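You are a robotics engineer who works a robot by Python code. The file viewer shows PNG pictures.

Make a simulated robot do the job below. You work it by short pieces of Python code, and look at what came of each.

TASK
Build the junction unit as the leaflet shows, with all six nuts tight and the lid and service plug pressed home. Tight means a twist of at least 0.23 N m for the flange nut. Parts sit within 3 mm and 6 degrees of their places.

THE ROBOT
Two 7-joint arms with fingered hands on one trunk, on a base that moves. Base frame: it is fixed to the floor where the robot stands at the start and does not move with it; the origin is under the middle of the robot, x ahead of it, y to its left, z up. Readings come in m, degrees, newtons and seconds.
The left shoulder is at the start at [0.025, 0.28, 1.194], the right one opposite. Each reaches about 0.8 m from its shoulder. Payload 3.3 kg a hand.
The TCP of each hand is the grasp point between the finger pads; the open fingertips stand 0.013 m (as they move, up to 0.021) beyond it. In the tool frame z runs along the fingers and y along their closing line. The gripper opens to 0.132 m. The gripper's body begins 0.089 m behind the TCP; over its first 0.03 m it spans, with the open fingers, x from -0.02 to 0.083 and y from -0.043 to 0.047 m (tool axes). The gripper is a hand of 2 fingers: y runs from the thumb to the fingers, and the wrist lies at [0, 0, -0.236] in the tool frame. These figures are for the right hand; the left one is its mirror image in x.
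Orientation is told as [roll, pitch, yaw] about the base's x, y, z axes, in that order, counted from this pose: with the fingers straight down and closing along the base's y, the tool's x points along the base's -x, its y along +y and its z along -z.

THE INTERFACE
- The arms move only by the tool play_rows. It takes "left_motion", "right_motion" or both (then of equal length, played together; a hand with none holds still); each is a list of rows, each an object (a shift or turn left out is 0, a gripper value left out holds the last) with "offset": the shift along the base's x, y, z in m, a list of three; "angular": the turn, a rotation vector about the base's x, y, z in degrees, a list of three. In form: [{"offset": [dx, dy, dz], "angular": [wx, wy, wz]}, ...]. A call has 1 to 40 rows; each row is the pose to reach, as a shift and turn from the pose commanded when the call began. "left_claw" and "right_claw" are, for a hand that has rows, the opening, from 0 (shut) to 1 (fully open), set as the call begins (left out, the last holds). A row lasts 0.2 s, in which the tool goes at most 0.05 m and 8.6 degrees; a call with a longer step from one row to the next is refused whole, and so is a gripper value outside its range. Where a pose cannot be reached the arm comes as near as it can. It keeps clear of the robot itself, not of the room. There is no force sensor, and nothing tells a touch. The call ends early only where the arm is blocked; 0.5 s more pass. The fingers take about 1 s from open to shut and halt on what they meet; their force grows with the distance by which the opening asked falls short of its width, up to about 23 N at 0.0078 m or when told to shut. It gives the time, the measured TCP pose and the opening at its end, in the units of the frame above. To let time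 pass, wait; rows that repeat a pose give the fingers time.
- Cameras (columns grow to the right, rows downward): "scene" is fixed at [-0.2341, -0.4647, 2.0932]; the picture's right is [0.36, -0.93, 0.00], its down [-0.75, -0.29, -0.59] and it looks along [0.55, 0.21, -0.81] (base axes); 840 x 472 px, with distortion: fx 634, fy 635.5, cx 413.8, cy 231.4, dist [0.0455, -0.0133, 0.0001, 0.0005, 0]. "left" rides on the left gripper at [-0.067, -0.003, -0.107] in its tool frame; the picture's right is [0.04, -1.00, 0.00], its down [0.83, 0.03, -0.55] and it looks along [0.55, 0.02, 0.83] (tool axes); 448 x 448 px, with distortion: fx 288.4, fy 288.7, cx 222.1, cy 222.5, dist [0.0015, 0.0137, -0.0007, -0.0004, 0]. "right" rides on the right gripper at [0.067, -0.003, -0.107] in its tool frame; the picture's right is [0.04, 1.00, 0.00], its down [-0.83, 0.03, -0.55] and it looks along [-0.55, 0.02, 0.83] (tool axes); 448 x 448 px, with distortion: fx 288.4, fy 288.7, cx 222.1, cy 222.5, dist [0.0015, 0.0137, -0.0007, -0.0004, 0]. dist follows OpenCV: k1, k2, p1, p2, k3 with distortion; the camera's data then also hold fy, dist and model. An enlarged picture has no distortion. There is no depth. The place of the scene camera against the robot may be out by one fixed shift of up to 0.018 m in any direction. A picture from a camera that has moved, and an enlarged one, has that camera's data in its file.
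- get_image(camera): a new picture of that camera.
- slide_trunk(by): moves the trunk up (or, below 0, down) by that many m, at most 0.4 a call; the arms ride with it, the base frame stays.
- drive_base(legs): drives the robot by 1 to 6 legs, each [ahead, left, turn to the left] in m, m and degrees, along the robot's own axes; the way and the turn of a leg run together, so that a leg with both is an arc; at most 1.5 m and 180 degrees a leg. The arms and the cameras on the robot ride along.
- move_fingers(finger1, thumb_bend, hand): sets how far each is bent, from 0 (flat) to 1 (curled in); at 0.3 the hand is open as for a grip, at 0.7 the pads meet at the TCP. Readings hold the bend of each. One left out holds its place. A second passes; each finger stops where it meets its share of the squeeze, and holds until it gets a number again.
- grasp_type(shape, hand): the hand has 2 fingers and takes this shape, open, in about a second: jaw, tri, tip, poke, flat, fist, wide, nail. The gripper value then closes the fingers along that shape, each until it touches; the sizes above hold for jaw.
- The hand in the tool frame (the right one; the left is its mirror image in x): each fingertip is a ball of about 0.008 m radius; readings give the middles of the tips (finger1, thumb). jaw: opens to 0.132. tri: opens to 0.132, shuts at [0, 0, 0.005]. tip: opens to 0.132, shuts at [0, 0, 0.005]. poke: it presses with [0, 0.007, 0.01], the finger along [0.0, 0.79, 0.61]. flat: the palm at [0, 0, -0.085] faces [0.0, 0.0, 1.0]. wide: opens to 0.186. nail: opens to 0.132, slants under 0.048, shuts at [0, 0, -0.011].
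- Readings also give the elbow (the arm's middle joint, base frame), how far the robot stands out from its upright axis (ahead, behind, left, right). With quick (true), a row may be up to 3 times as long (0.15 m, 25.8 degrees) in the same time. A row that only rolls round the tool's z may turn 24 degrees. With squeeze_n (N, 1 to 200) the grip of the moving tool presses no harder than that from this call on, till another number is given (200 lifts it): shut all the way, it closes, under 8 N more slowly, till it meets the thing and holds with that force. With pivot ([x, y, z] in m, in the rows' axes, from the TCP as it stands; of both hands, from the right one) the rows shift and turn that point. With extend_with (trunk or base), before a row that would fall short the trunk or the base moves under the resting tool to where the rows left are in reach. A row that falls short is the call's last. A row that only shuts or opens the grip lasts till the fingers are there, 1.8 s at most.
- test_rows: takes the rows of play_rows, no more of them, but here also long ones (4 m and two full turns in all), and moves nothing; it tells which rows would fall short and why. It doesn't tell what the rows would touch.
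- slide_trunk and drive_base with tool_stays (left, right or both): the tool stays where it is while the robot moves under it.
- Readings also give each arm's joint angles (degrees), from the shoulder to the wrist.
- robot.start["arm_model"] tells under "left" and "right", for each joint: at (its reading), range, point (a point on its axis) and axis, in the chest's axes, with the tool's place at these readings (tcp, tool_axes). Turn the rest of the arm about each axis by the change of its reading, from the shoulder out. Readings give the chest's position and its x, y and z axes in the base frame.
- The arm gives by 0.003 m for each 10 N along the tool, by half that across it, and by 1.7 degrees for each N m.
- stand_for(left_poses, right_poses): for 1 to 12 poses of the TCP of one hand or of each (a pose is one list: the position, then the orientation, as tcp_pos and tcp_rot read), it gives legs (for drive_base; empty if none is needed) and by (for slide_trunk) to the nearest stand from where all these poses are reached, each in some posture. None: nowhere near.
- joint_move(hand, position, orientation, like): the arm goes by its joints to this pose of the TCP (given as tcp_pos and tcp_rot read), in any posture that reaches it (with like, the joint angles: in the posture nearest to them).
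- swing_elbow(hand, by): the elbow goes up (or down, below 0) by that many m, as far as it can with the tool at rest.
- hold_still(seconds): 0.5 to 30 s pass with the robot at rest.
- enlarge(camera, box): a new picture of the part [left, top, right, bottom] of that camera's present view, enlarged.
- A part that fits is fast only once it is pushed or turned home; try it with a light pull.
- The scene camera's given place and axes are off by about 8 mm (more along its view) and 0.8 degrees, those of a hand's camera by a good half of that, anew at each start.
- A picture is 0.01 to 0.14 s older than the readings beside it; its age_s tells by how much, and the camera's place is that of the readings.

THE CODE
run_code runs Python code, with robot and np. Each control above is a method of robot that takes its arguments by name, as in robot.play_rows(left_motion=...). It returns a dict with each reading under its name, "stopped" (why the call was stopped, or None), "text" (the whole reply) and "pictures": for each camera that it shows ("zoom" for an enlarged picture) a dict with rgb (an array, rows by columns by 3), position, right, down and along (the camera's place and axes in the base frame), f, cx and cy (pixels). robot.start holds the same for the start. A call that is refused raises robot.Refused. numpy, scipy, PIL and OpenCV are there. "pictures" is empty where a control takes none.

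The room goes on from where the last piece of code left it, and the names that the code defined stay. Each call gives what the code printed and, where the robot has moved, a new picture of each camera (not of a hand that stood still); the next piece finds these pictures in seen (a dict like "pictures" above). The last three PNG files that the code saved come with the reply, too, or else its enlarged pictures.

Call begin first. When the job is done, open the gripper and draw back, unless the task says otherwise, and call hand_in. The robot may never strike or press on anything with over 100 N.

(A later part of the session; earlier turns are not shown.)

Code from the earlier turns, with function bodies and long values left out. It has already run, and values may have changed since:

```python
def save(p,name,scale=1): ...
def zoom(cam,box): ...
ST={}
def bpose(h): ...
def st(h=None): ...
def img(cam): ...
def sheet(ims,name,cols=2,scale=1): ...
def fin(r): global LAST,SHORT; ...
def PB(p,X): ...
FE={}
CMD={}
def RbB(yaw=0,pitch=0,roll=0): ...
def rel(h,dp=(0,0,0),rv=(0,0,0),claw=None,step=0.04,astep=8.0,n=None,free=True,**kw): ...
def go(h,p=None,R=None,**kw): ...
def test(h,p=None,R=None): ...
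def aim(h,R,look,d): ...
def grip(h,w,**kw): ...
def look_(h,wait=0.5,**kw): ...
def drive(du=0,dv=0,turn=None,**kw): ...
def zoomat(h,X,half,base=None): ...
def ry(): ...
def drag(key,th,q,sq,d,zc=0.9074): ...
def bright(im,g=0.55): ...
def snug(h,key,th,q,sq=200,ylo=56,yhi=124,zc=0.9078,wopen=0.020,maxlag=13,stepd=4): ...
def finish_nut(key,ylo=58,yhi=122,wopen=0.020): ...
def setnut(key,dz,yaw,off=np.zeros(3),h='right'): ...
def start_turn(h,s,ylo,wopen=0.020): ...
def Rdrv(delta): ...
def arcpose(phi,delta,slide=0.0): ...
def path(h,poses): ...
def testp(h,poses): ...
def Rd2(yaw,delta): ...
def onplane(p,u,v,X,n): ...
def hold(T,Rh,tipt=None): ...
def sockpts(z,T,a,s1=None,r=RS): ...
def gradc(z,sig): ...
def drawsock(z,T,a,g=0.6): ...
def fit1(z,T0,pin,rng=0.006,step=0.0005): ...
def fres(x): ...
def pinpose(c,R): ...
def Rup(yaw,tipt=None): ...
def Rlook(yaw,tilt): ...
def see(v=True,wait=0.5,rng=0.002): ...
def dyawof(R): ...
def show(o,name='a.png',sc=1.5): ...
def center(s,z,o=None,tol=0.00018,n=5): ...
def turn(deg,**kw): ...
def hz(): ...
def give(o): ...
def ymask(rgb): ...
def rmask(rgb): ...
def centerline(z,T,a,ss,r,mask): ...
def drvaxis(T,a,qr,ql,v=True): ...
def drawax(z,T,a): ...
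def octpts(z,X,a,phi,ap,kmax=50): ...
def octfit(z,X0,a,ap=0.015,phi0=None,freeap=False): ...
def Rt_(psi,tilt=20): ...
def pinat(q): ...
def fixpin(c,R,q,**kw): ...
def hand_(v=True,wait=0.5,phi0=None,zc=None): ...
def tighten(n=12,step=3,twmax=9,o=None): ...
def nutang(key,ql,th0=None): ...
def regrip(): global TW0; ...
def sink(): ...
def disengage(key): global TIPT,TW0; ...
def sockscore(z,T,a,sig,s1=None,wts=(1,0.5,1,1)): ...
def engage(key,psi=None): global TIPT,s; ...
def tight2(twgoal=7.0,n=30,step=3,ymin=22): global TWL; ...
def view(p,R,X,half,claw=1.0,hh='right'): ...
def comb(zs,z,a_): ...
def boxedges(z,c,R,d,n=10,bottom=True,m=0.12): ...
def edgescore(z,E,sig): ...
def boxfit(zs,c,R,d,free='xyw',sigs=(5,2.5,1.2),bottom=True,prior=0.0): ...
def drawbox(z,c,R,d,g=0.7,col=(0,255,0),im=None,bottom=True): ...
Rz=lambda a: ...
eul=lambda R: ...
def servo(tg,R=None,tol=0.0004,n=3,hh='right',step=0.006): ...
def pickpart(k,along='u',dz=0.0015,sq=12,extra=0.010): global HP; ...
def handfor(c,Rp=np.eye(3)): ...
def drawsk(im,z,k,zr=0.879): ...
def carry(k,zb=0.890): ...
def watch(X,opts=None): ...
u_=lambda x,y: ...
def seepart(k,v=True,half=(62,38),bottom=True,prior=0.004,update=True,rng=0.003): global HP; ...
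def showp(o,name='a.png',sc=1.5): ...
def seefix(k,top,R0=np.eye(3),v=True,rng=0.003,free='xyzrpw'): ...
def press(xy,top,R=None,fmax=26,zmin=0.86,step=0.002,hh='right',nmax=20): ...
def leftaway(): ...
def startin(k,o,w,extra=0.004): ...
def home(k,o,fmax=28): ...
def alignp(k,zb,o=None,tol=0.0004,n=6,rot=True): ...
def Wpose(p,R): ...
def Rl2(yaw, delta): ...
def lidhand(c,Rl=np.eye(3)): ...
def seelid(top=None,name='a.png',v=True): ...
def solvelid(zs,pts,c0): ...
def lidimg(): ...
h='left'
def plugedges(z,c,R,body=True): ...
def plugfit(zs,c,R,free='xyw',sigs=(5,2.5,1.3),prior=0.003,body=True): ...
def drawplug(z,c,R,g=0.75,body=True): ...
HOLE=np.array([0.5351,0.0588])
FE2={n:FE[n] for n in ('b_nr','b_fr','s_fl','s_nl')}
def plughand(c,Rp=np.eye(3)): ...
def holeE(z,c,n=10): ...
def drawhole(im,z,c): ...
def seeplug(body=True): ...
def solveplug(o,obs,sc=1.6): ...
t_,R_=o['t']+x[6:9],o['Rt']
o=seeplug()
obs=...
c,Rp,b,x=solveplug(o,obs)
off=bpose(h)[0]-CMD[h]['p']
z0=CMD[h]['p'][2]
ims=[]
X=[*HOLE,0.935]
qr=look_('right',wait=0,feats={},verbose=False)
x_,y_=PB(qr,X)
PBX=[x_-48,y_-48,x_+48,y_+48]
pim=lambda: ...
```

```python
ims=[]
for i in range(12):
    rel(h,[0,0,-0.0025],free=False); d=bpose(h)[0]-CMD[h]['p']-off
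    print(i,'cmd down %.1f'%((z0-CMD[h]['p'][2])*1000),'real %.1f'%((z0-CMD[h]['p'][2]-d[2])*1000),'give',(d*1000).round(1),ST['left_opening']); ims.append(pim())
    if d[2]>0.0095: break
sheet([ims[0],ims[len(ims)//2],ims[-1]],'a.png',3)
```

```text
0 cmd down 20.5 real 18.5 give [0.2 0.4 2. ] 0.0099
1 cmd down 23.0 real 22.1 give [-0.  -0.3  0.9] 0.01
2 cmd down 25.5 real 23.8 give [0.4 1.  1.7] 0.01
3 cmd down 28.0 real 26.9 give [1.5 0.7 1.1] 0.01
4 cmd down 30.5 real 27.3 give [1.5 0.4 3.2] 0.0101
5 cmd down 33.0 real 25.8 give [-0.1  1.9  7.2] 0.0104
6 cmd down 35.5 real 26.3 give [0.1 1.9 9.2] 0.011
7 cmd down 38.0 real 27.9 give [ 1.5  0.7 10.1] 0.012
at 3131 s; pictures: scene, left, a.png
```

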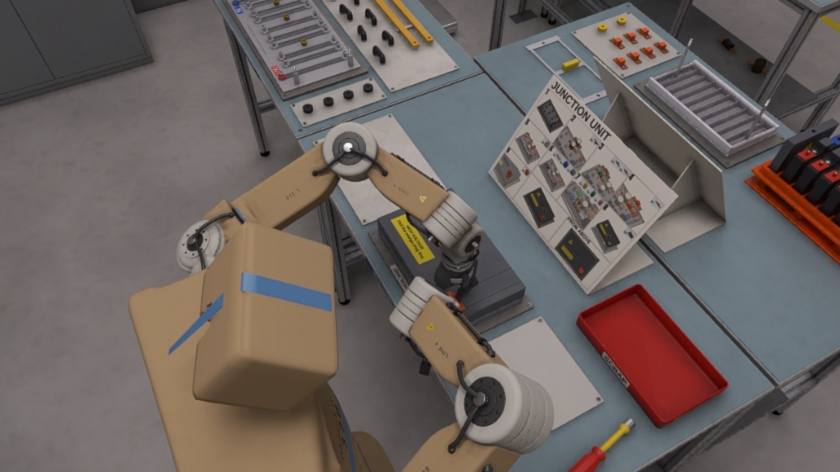

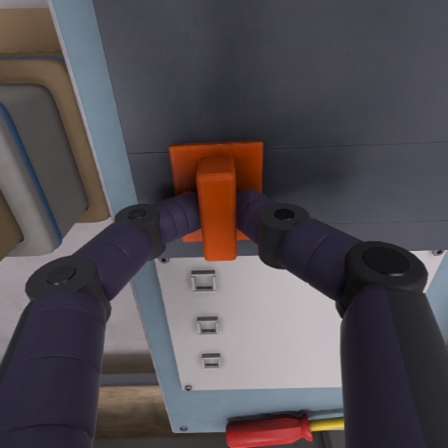

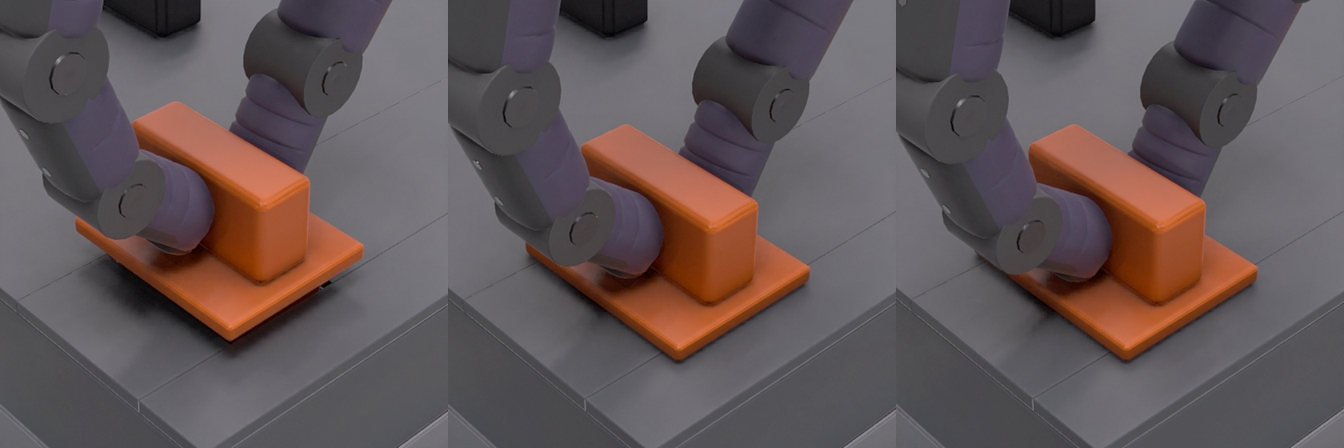

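```python
ims=[pim()]
rel(h,[0,0,0.0105],free=False,step=0.003); d=bpose(h)[0]-CMD[h]['p']-off; print('cmd down %.1f'%((z0-CMD[h]['p'][2])*1000),(d*1000).round(1),ST['left_opening']); ims.append(pim())
rel(h,[0,0,0.0035],free=False,step=0.002); d=bpose(h)[0]-CMD[h]['p']-off; print('cmd down %.1f'%((z0-CMD[h]['p'][2])*1000),(d*1000).round(1),ST['left_opening']); ims.append(pim())
sheet(ims,'a.png',3)
```

```text
cmd down 27.5 [2.2 0.3 1.5] 0.0115
cmd down 24.0 [ 1.5  0.7 -1. ] 0.0107
at 3132 s; pictures: scene, a.png
```

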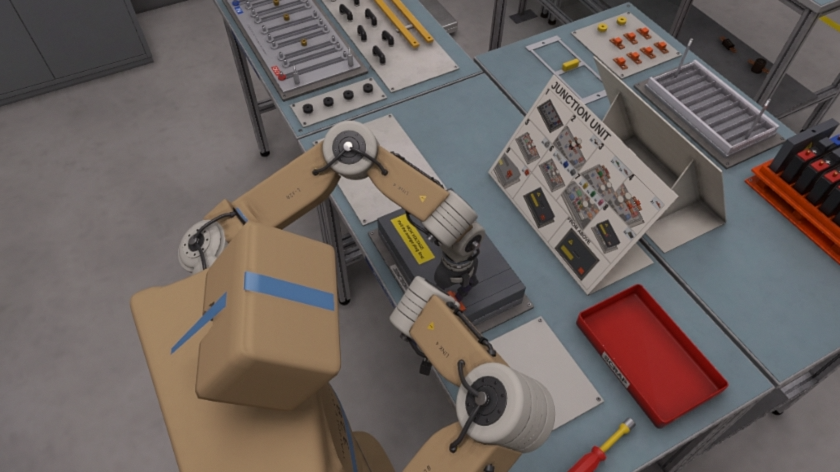

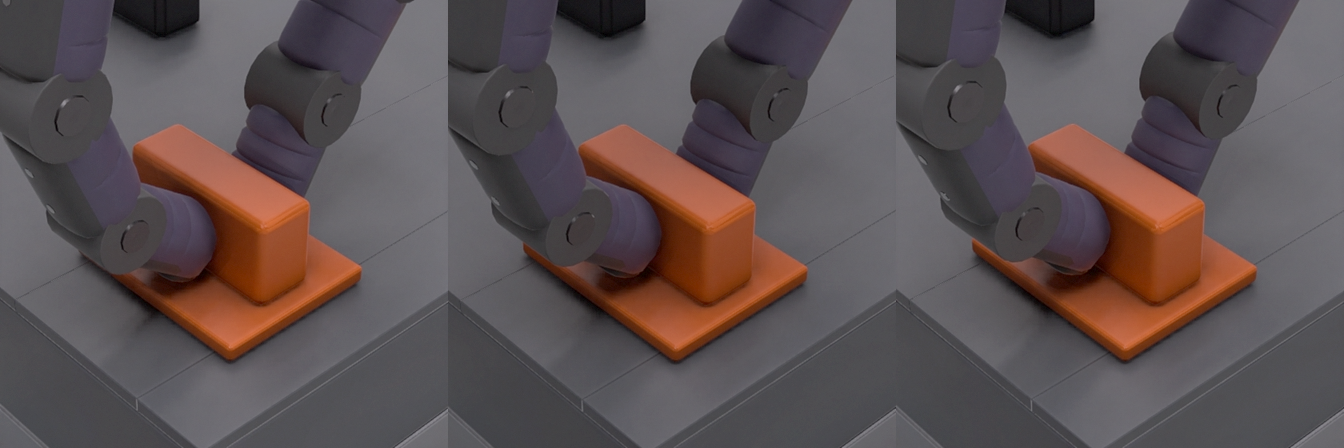

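```python
for n in list(FE):
    if n not in FE2 and n not in('b_fl','b_nl'): FE.pop(n)
rel(h,[0,0,-0.003],free=False); grip(h,0.03); A=pim(); rel(h,[0,0,0.028],step=0.007,free=False); Bm=pim()
q,F=press(HOLE+np.array([0.0003,0]),0.9465,hh='left',fmax=36,zmin=0.94,R=RbB(90)); C_=pim()
rel(h,[0,0,F*0.0003+0.02],free=False,step=0.006); grip(h,0.1); D_=pim()
sheet([A,Bm,C_,D_],'a.png',2,1.4)
```

```text
servo n 0 err mm [ 0.13  0.49 -0.53]
(z 948.5 F 3 xy 1.6 -1.2 op 0.0) (z 948.0 F 8 xy 1.5 -1.2 op 0.0) (z 946.9 F 11 xy 0.3 0.2 op 0.0) (z 946.5 F 17 xy -0.0 0.1 op 0.0) (z 946.7 F 24 xy 0.3 -0.3 op 0.0) (z 946.4 F 30 xy -0.2 0.7 op 0.0) (z 946.3 F 36 xy -0.1 0.7 op 0.0)
at 3148 s; pictures: scene, left, a.png
```

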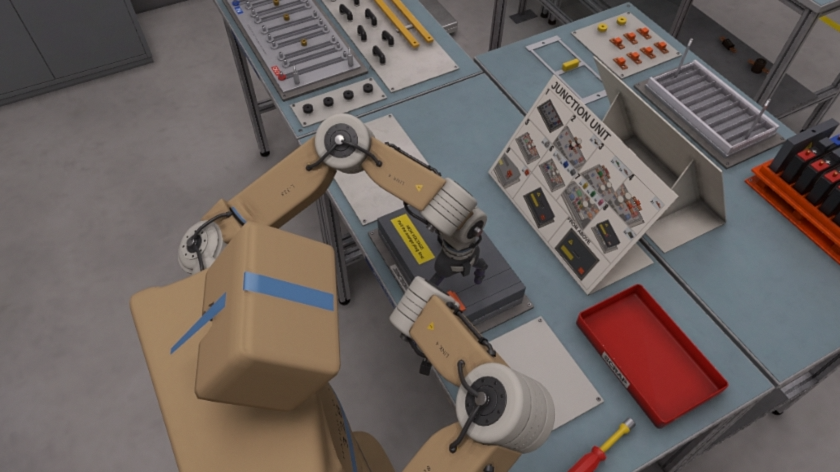

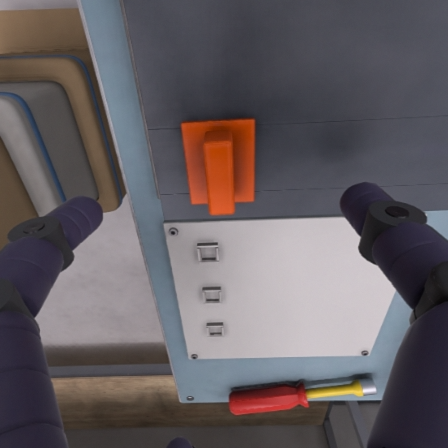

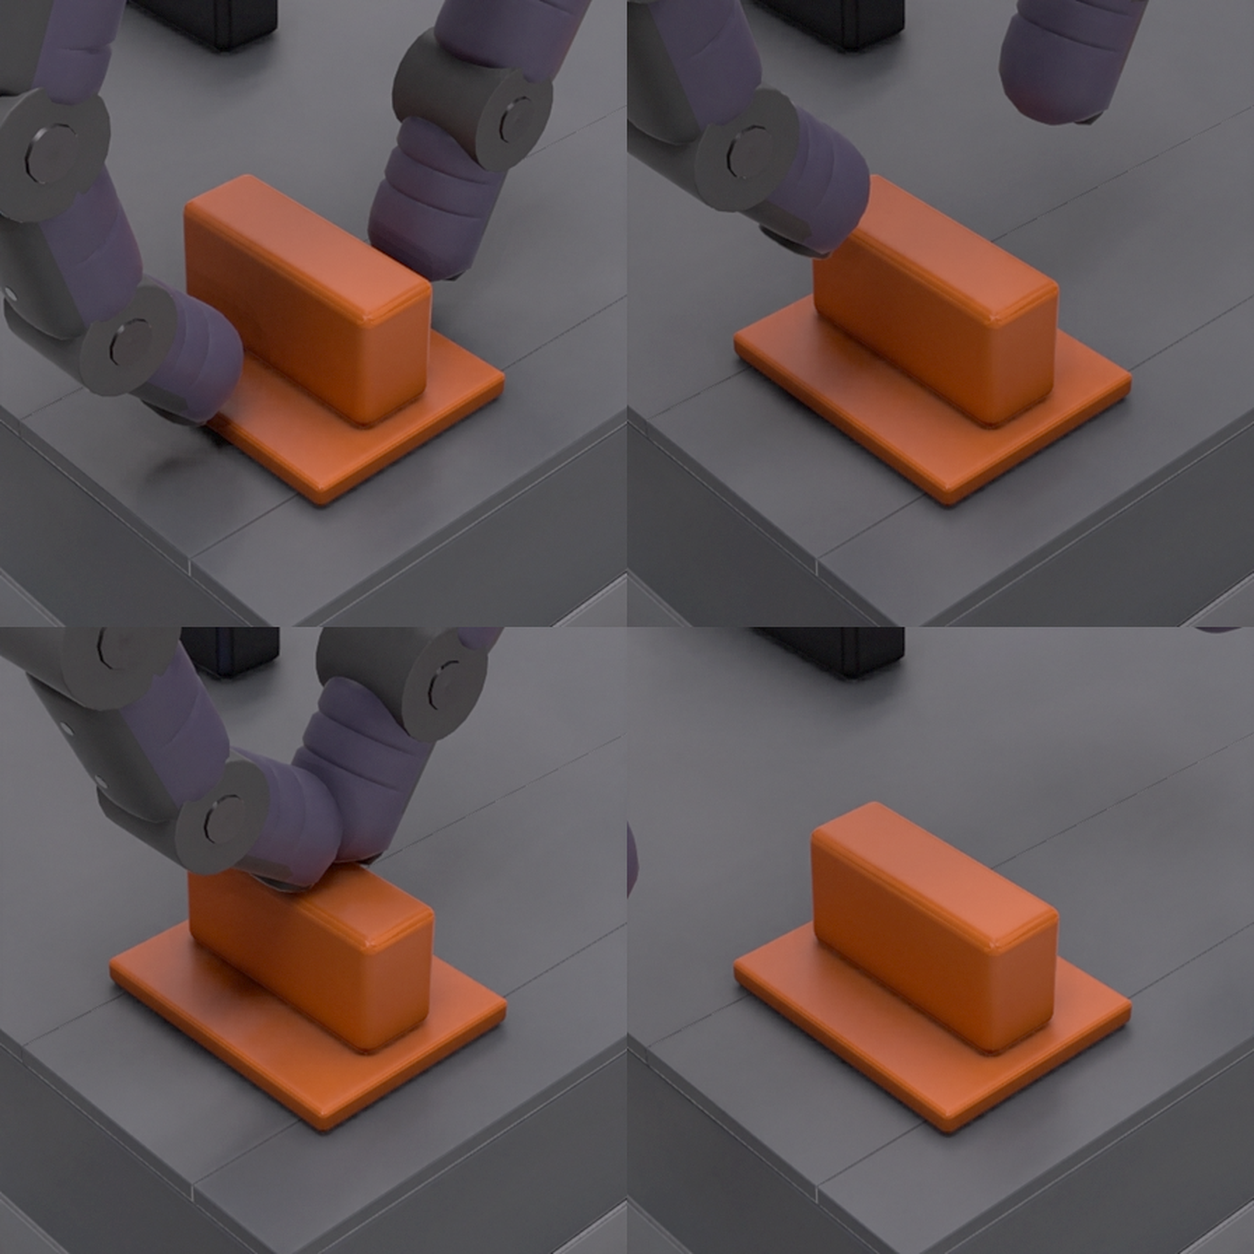

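```python
go('left',[0.52,0.25,1.08],RbB(90),claw=1.0)
ims=[]
R=Rt_(80,48); X=[*HOLE,0.925]; p=aim('right',R,X,0.25); t=test('right',p,R); print(p,t[:90])
if t.startswith('every'):
    go('right',p+[0,0,0.05],R); go('right',p,R,step=0.02); q=look_('right',feats={}); ims+=[np.rot90(bright(zoomat('right',X,40,q)['rgb'],0.7),2),np.rot90(bright(q['rgb'],0.7),2)]
    rel('right',[-0.03,0,0.10])
drive(0,0.25)
R=Rlook(90,30); X=[0.62,0.3395,0.89]; p=aim('left',R,X,0.28); t=test('left',p,R); print(p,t[:90])
if t.startswith('every'):
    go('left',p+[0,0,0.05],R); go('left',p,R,step=0.02); q=look_('left',feats={}); ims+=[np.rot90(bright(zoomat('left',[0.69,0.3395,0.89],45,q)['rgb'],0.7),2),np.rot90(bright(q['rgb'],0.7),2)]
sheet(ims,'a.png',2,1.5)
```

```text
[ 0.5159 -0.0616  0.9399] every row is in reach
loc 0  tcp [ 0.518  -0.0611  0.9421] [  0.15 -48.08  80.04] vs cmd mm [1.8 0.2 1.8]
base [0.1034 0.18  ] 0.2
[0.6226 0.4775 0.9551] every row is in reach
loc 0  tcp [0.6238 0.4765 0.9557] [ 0.09 30.04 89.84] vs cmd mm [ 0.8 -0.7  0.3]
at 3160 s; pictures: scene, right, left, a.png
```

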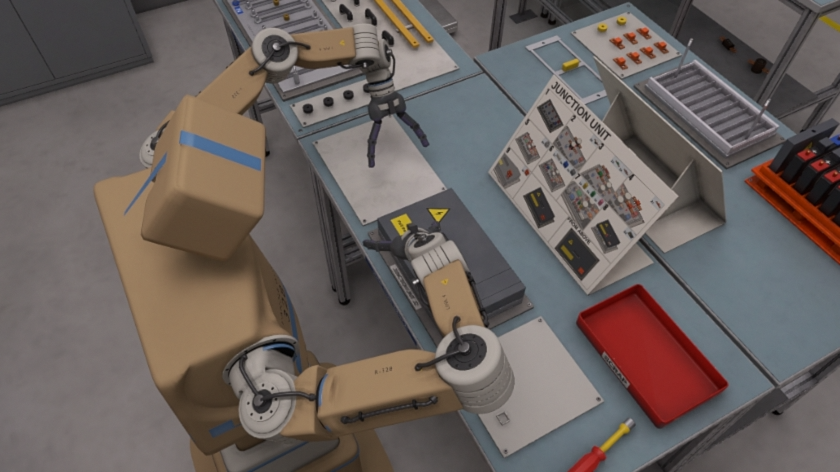

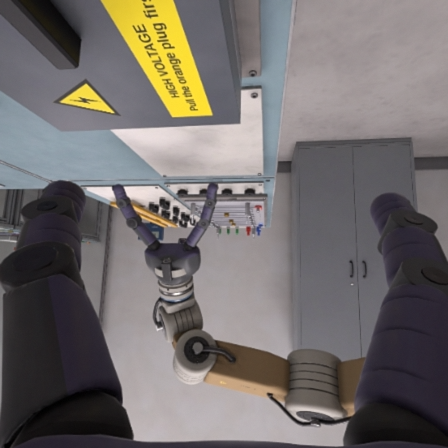

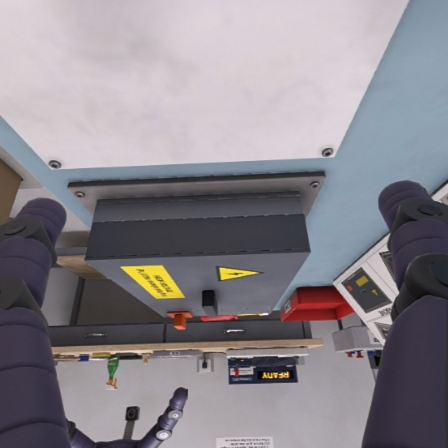

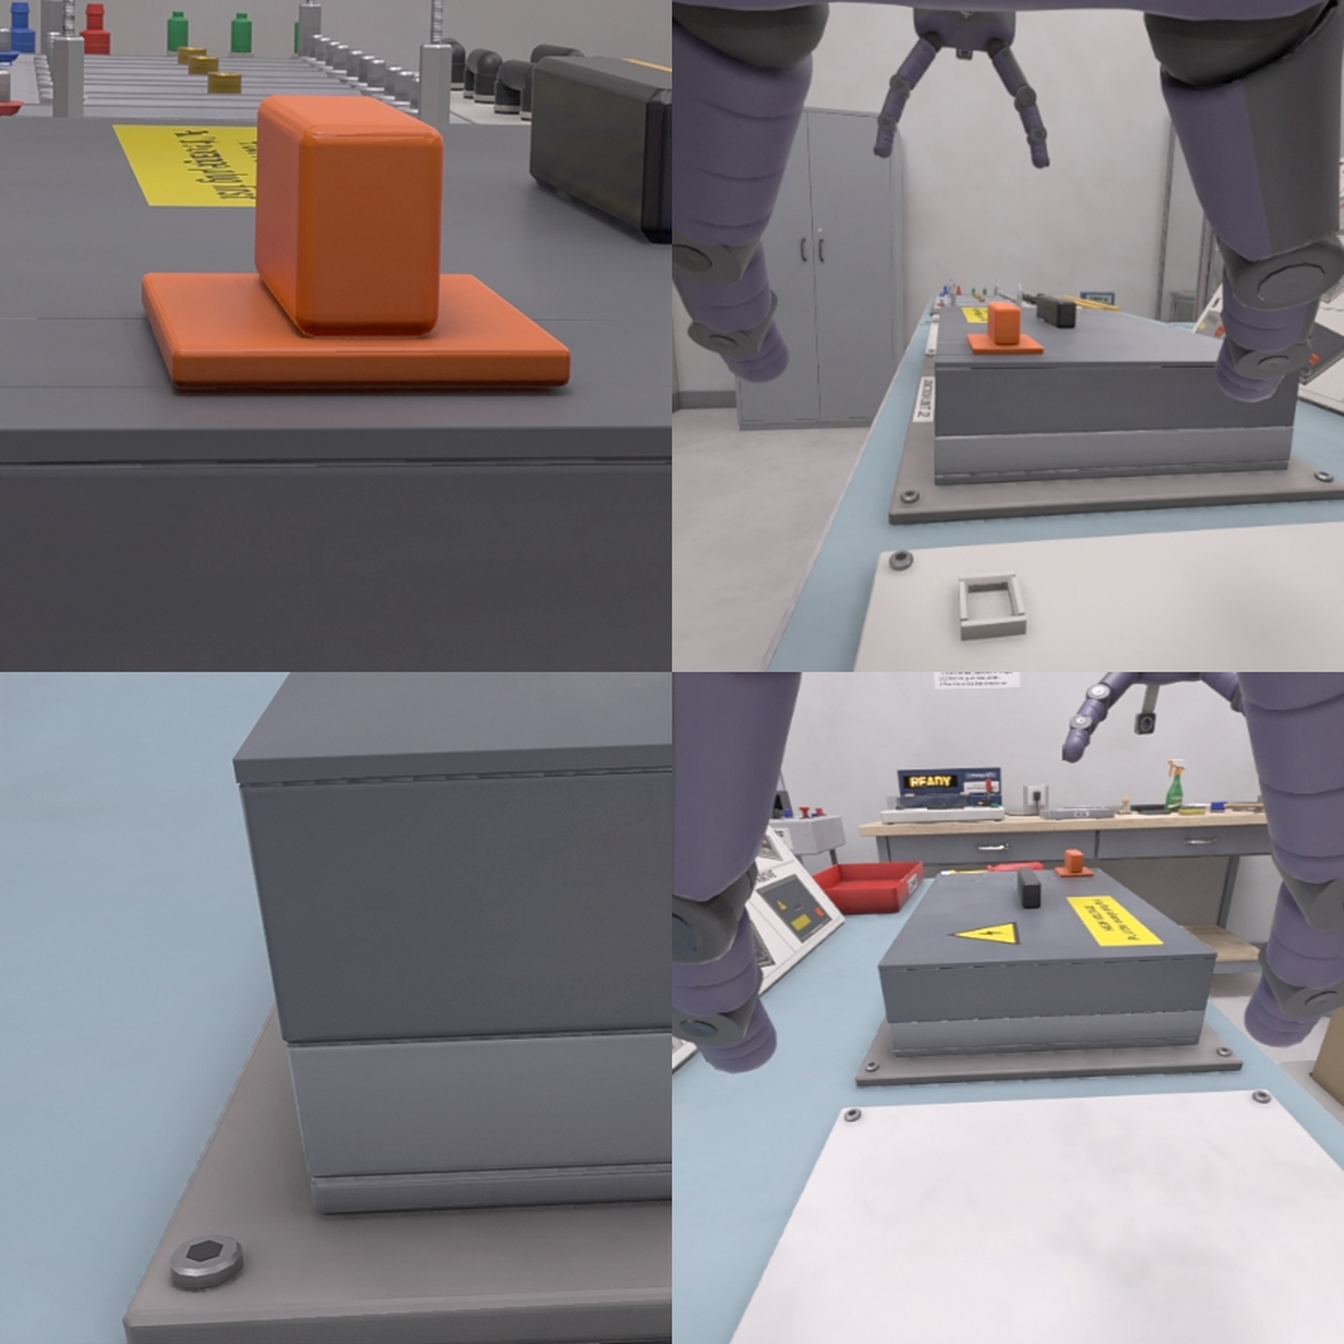

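```python
rel('left',[-0.02,0,0.10]); go('left',[0.47,0.48,1.10],RbB(90),claw=1.0)
go('right',[0.46,-0.08,1.10],RbB(90),claw=1.0)
drive(-0.22,0); fin(robot.hold_still(seconds=2)); st()
a=robot.start['pictures']['scene']['rgb']; b=img('scene')['rgb']
sheet([a,b],'a.png',1,1.5); save(zoom('scene',[350,170,560,360]),'b.png')
```

```text
base [-0.1119  0.1751] 0.1
left B [0.2536 0.4775 1.0977] [-0.3  0.1 89.8] open 0.1321 q [148.7, 32.7, -127.5, 104.6, -77.9, 43.5, -29.4] elb [0.0672 0.5972 1.3965]
right B [ 0.2411 -0.0815  1.0986] [ 0.  -0.1 89.6] open 0.1319 q [151.0, 28.8, -127.4, 109.3, -70.5, 45.8, -18.4] elb [ 0.0634 -0.2202  1.4107]
 base [-0.1119  0.1751] 0.1 chest z 1.1896 t 3169.6 stopped None
at 3170 s; pictures: scene, right, left, a.png, b.png
```

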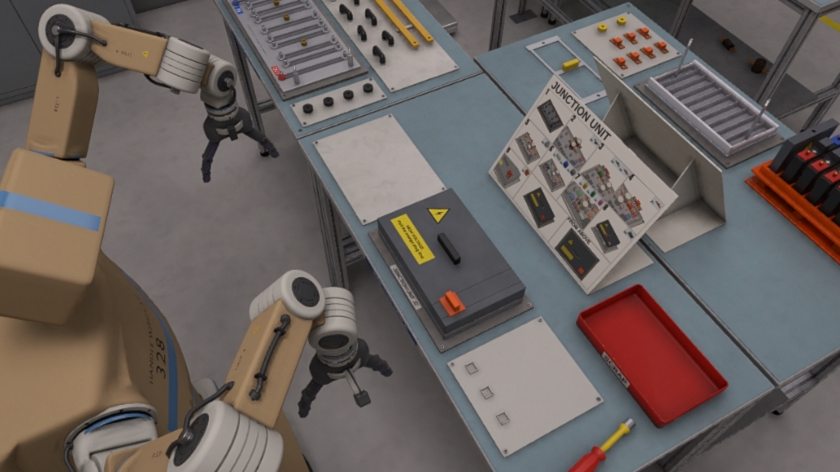

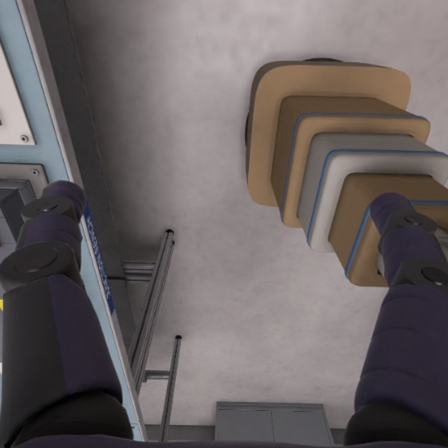

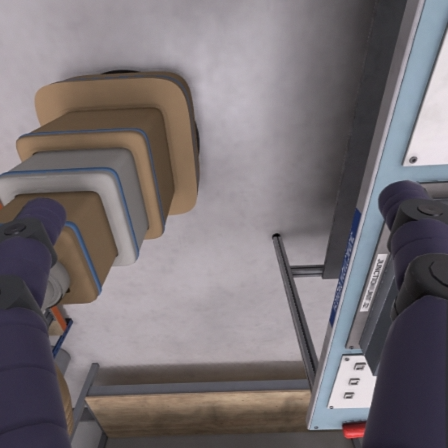

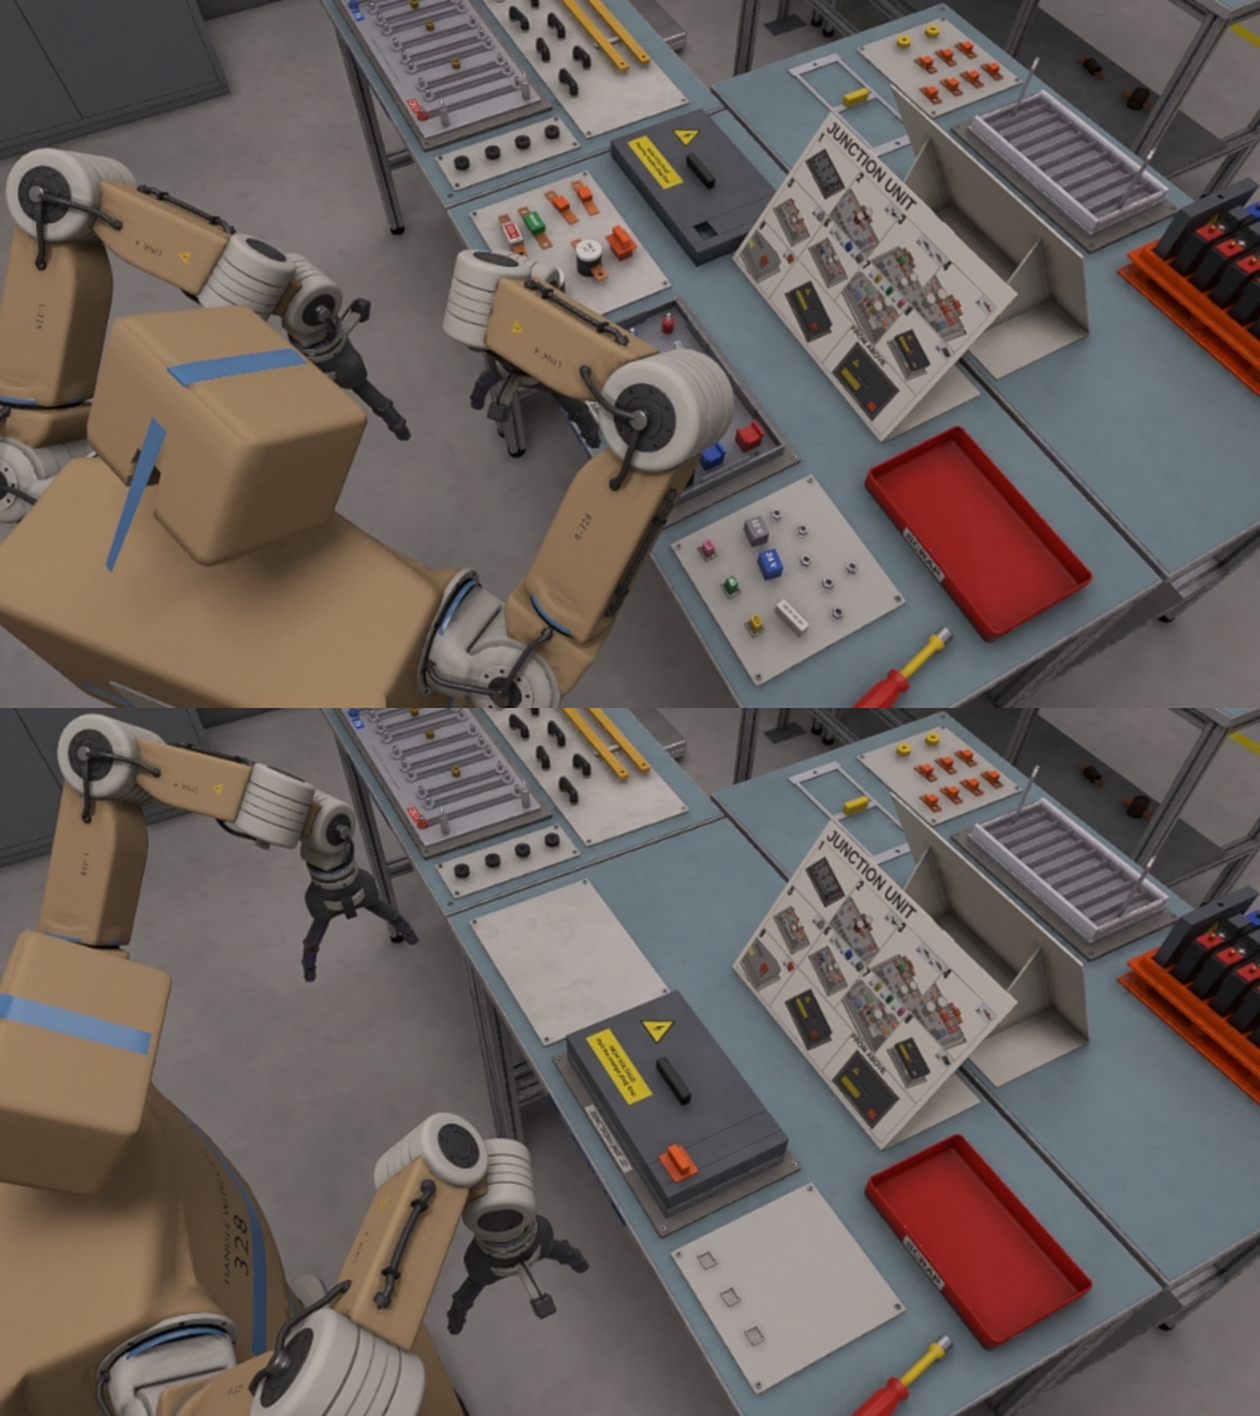

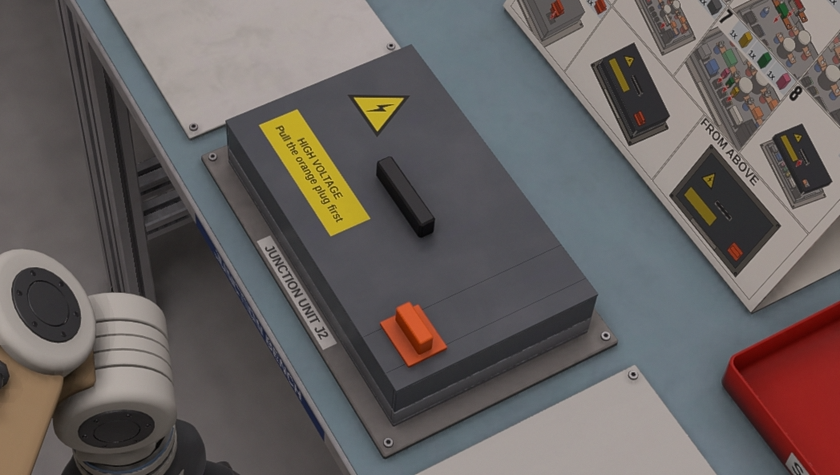

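Request:
hand_in()

```text
Handed in.
```

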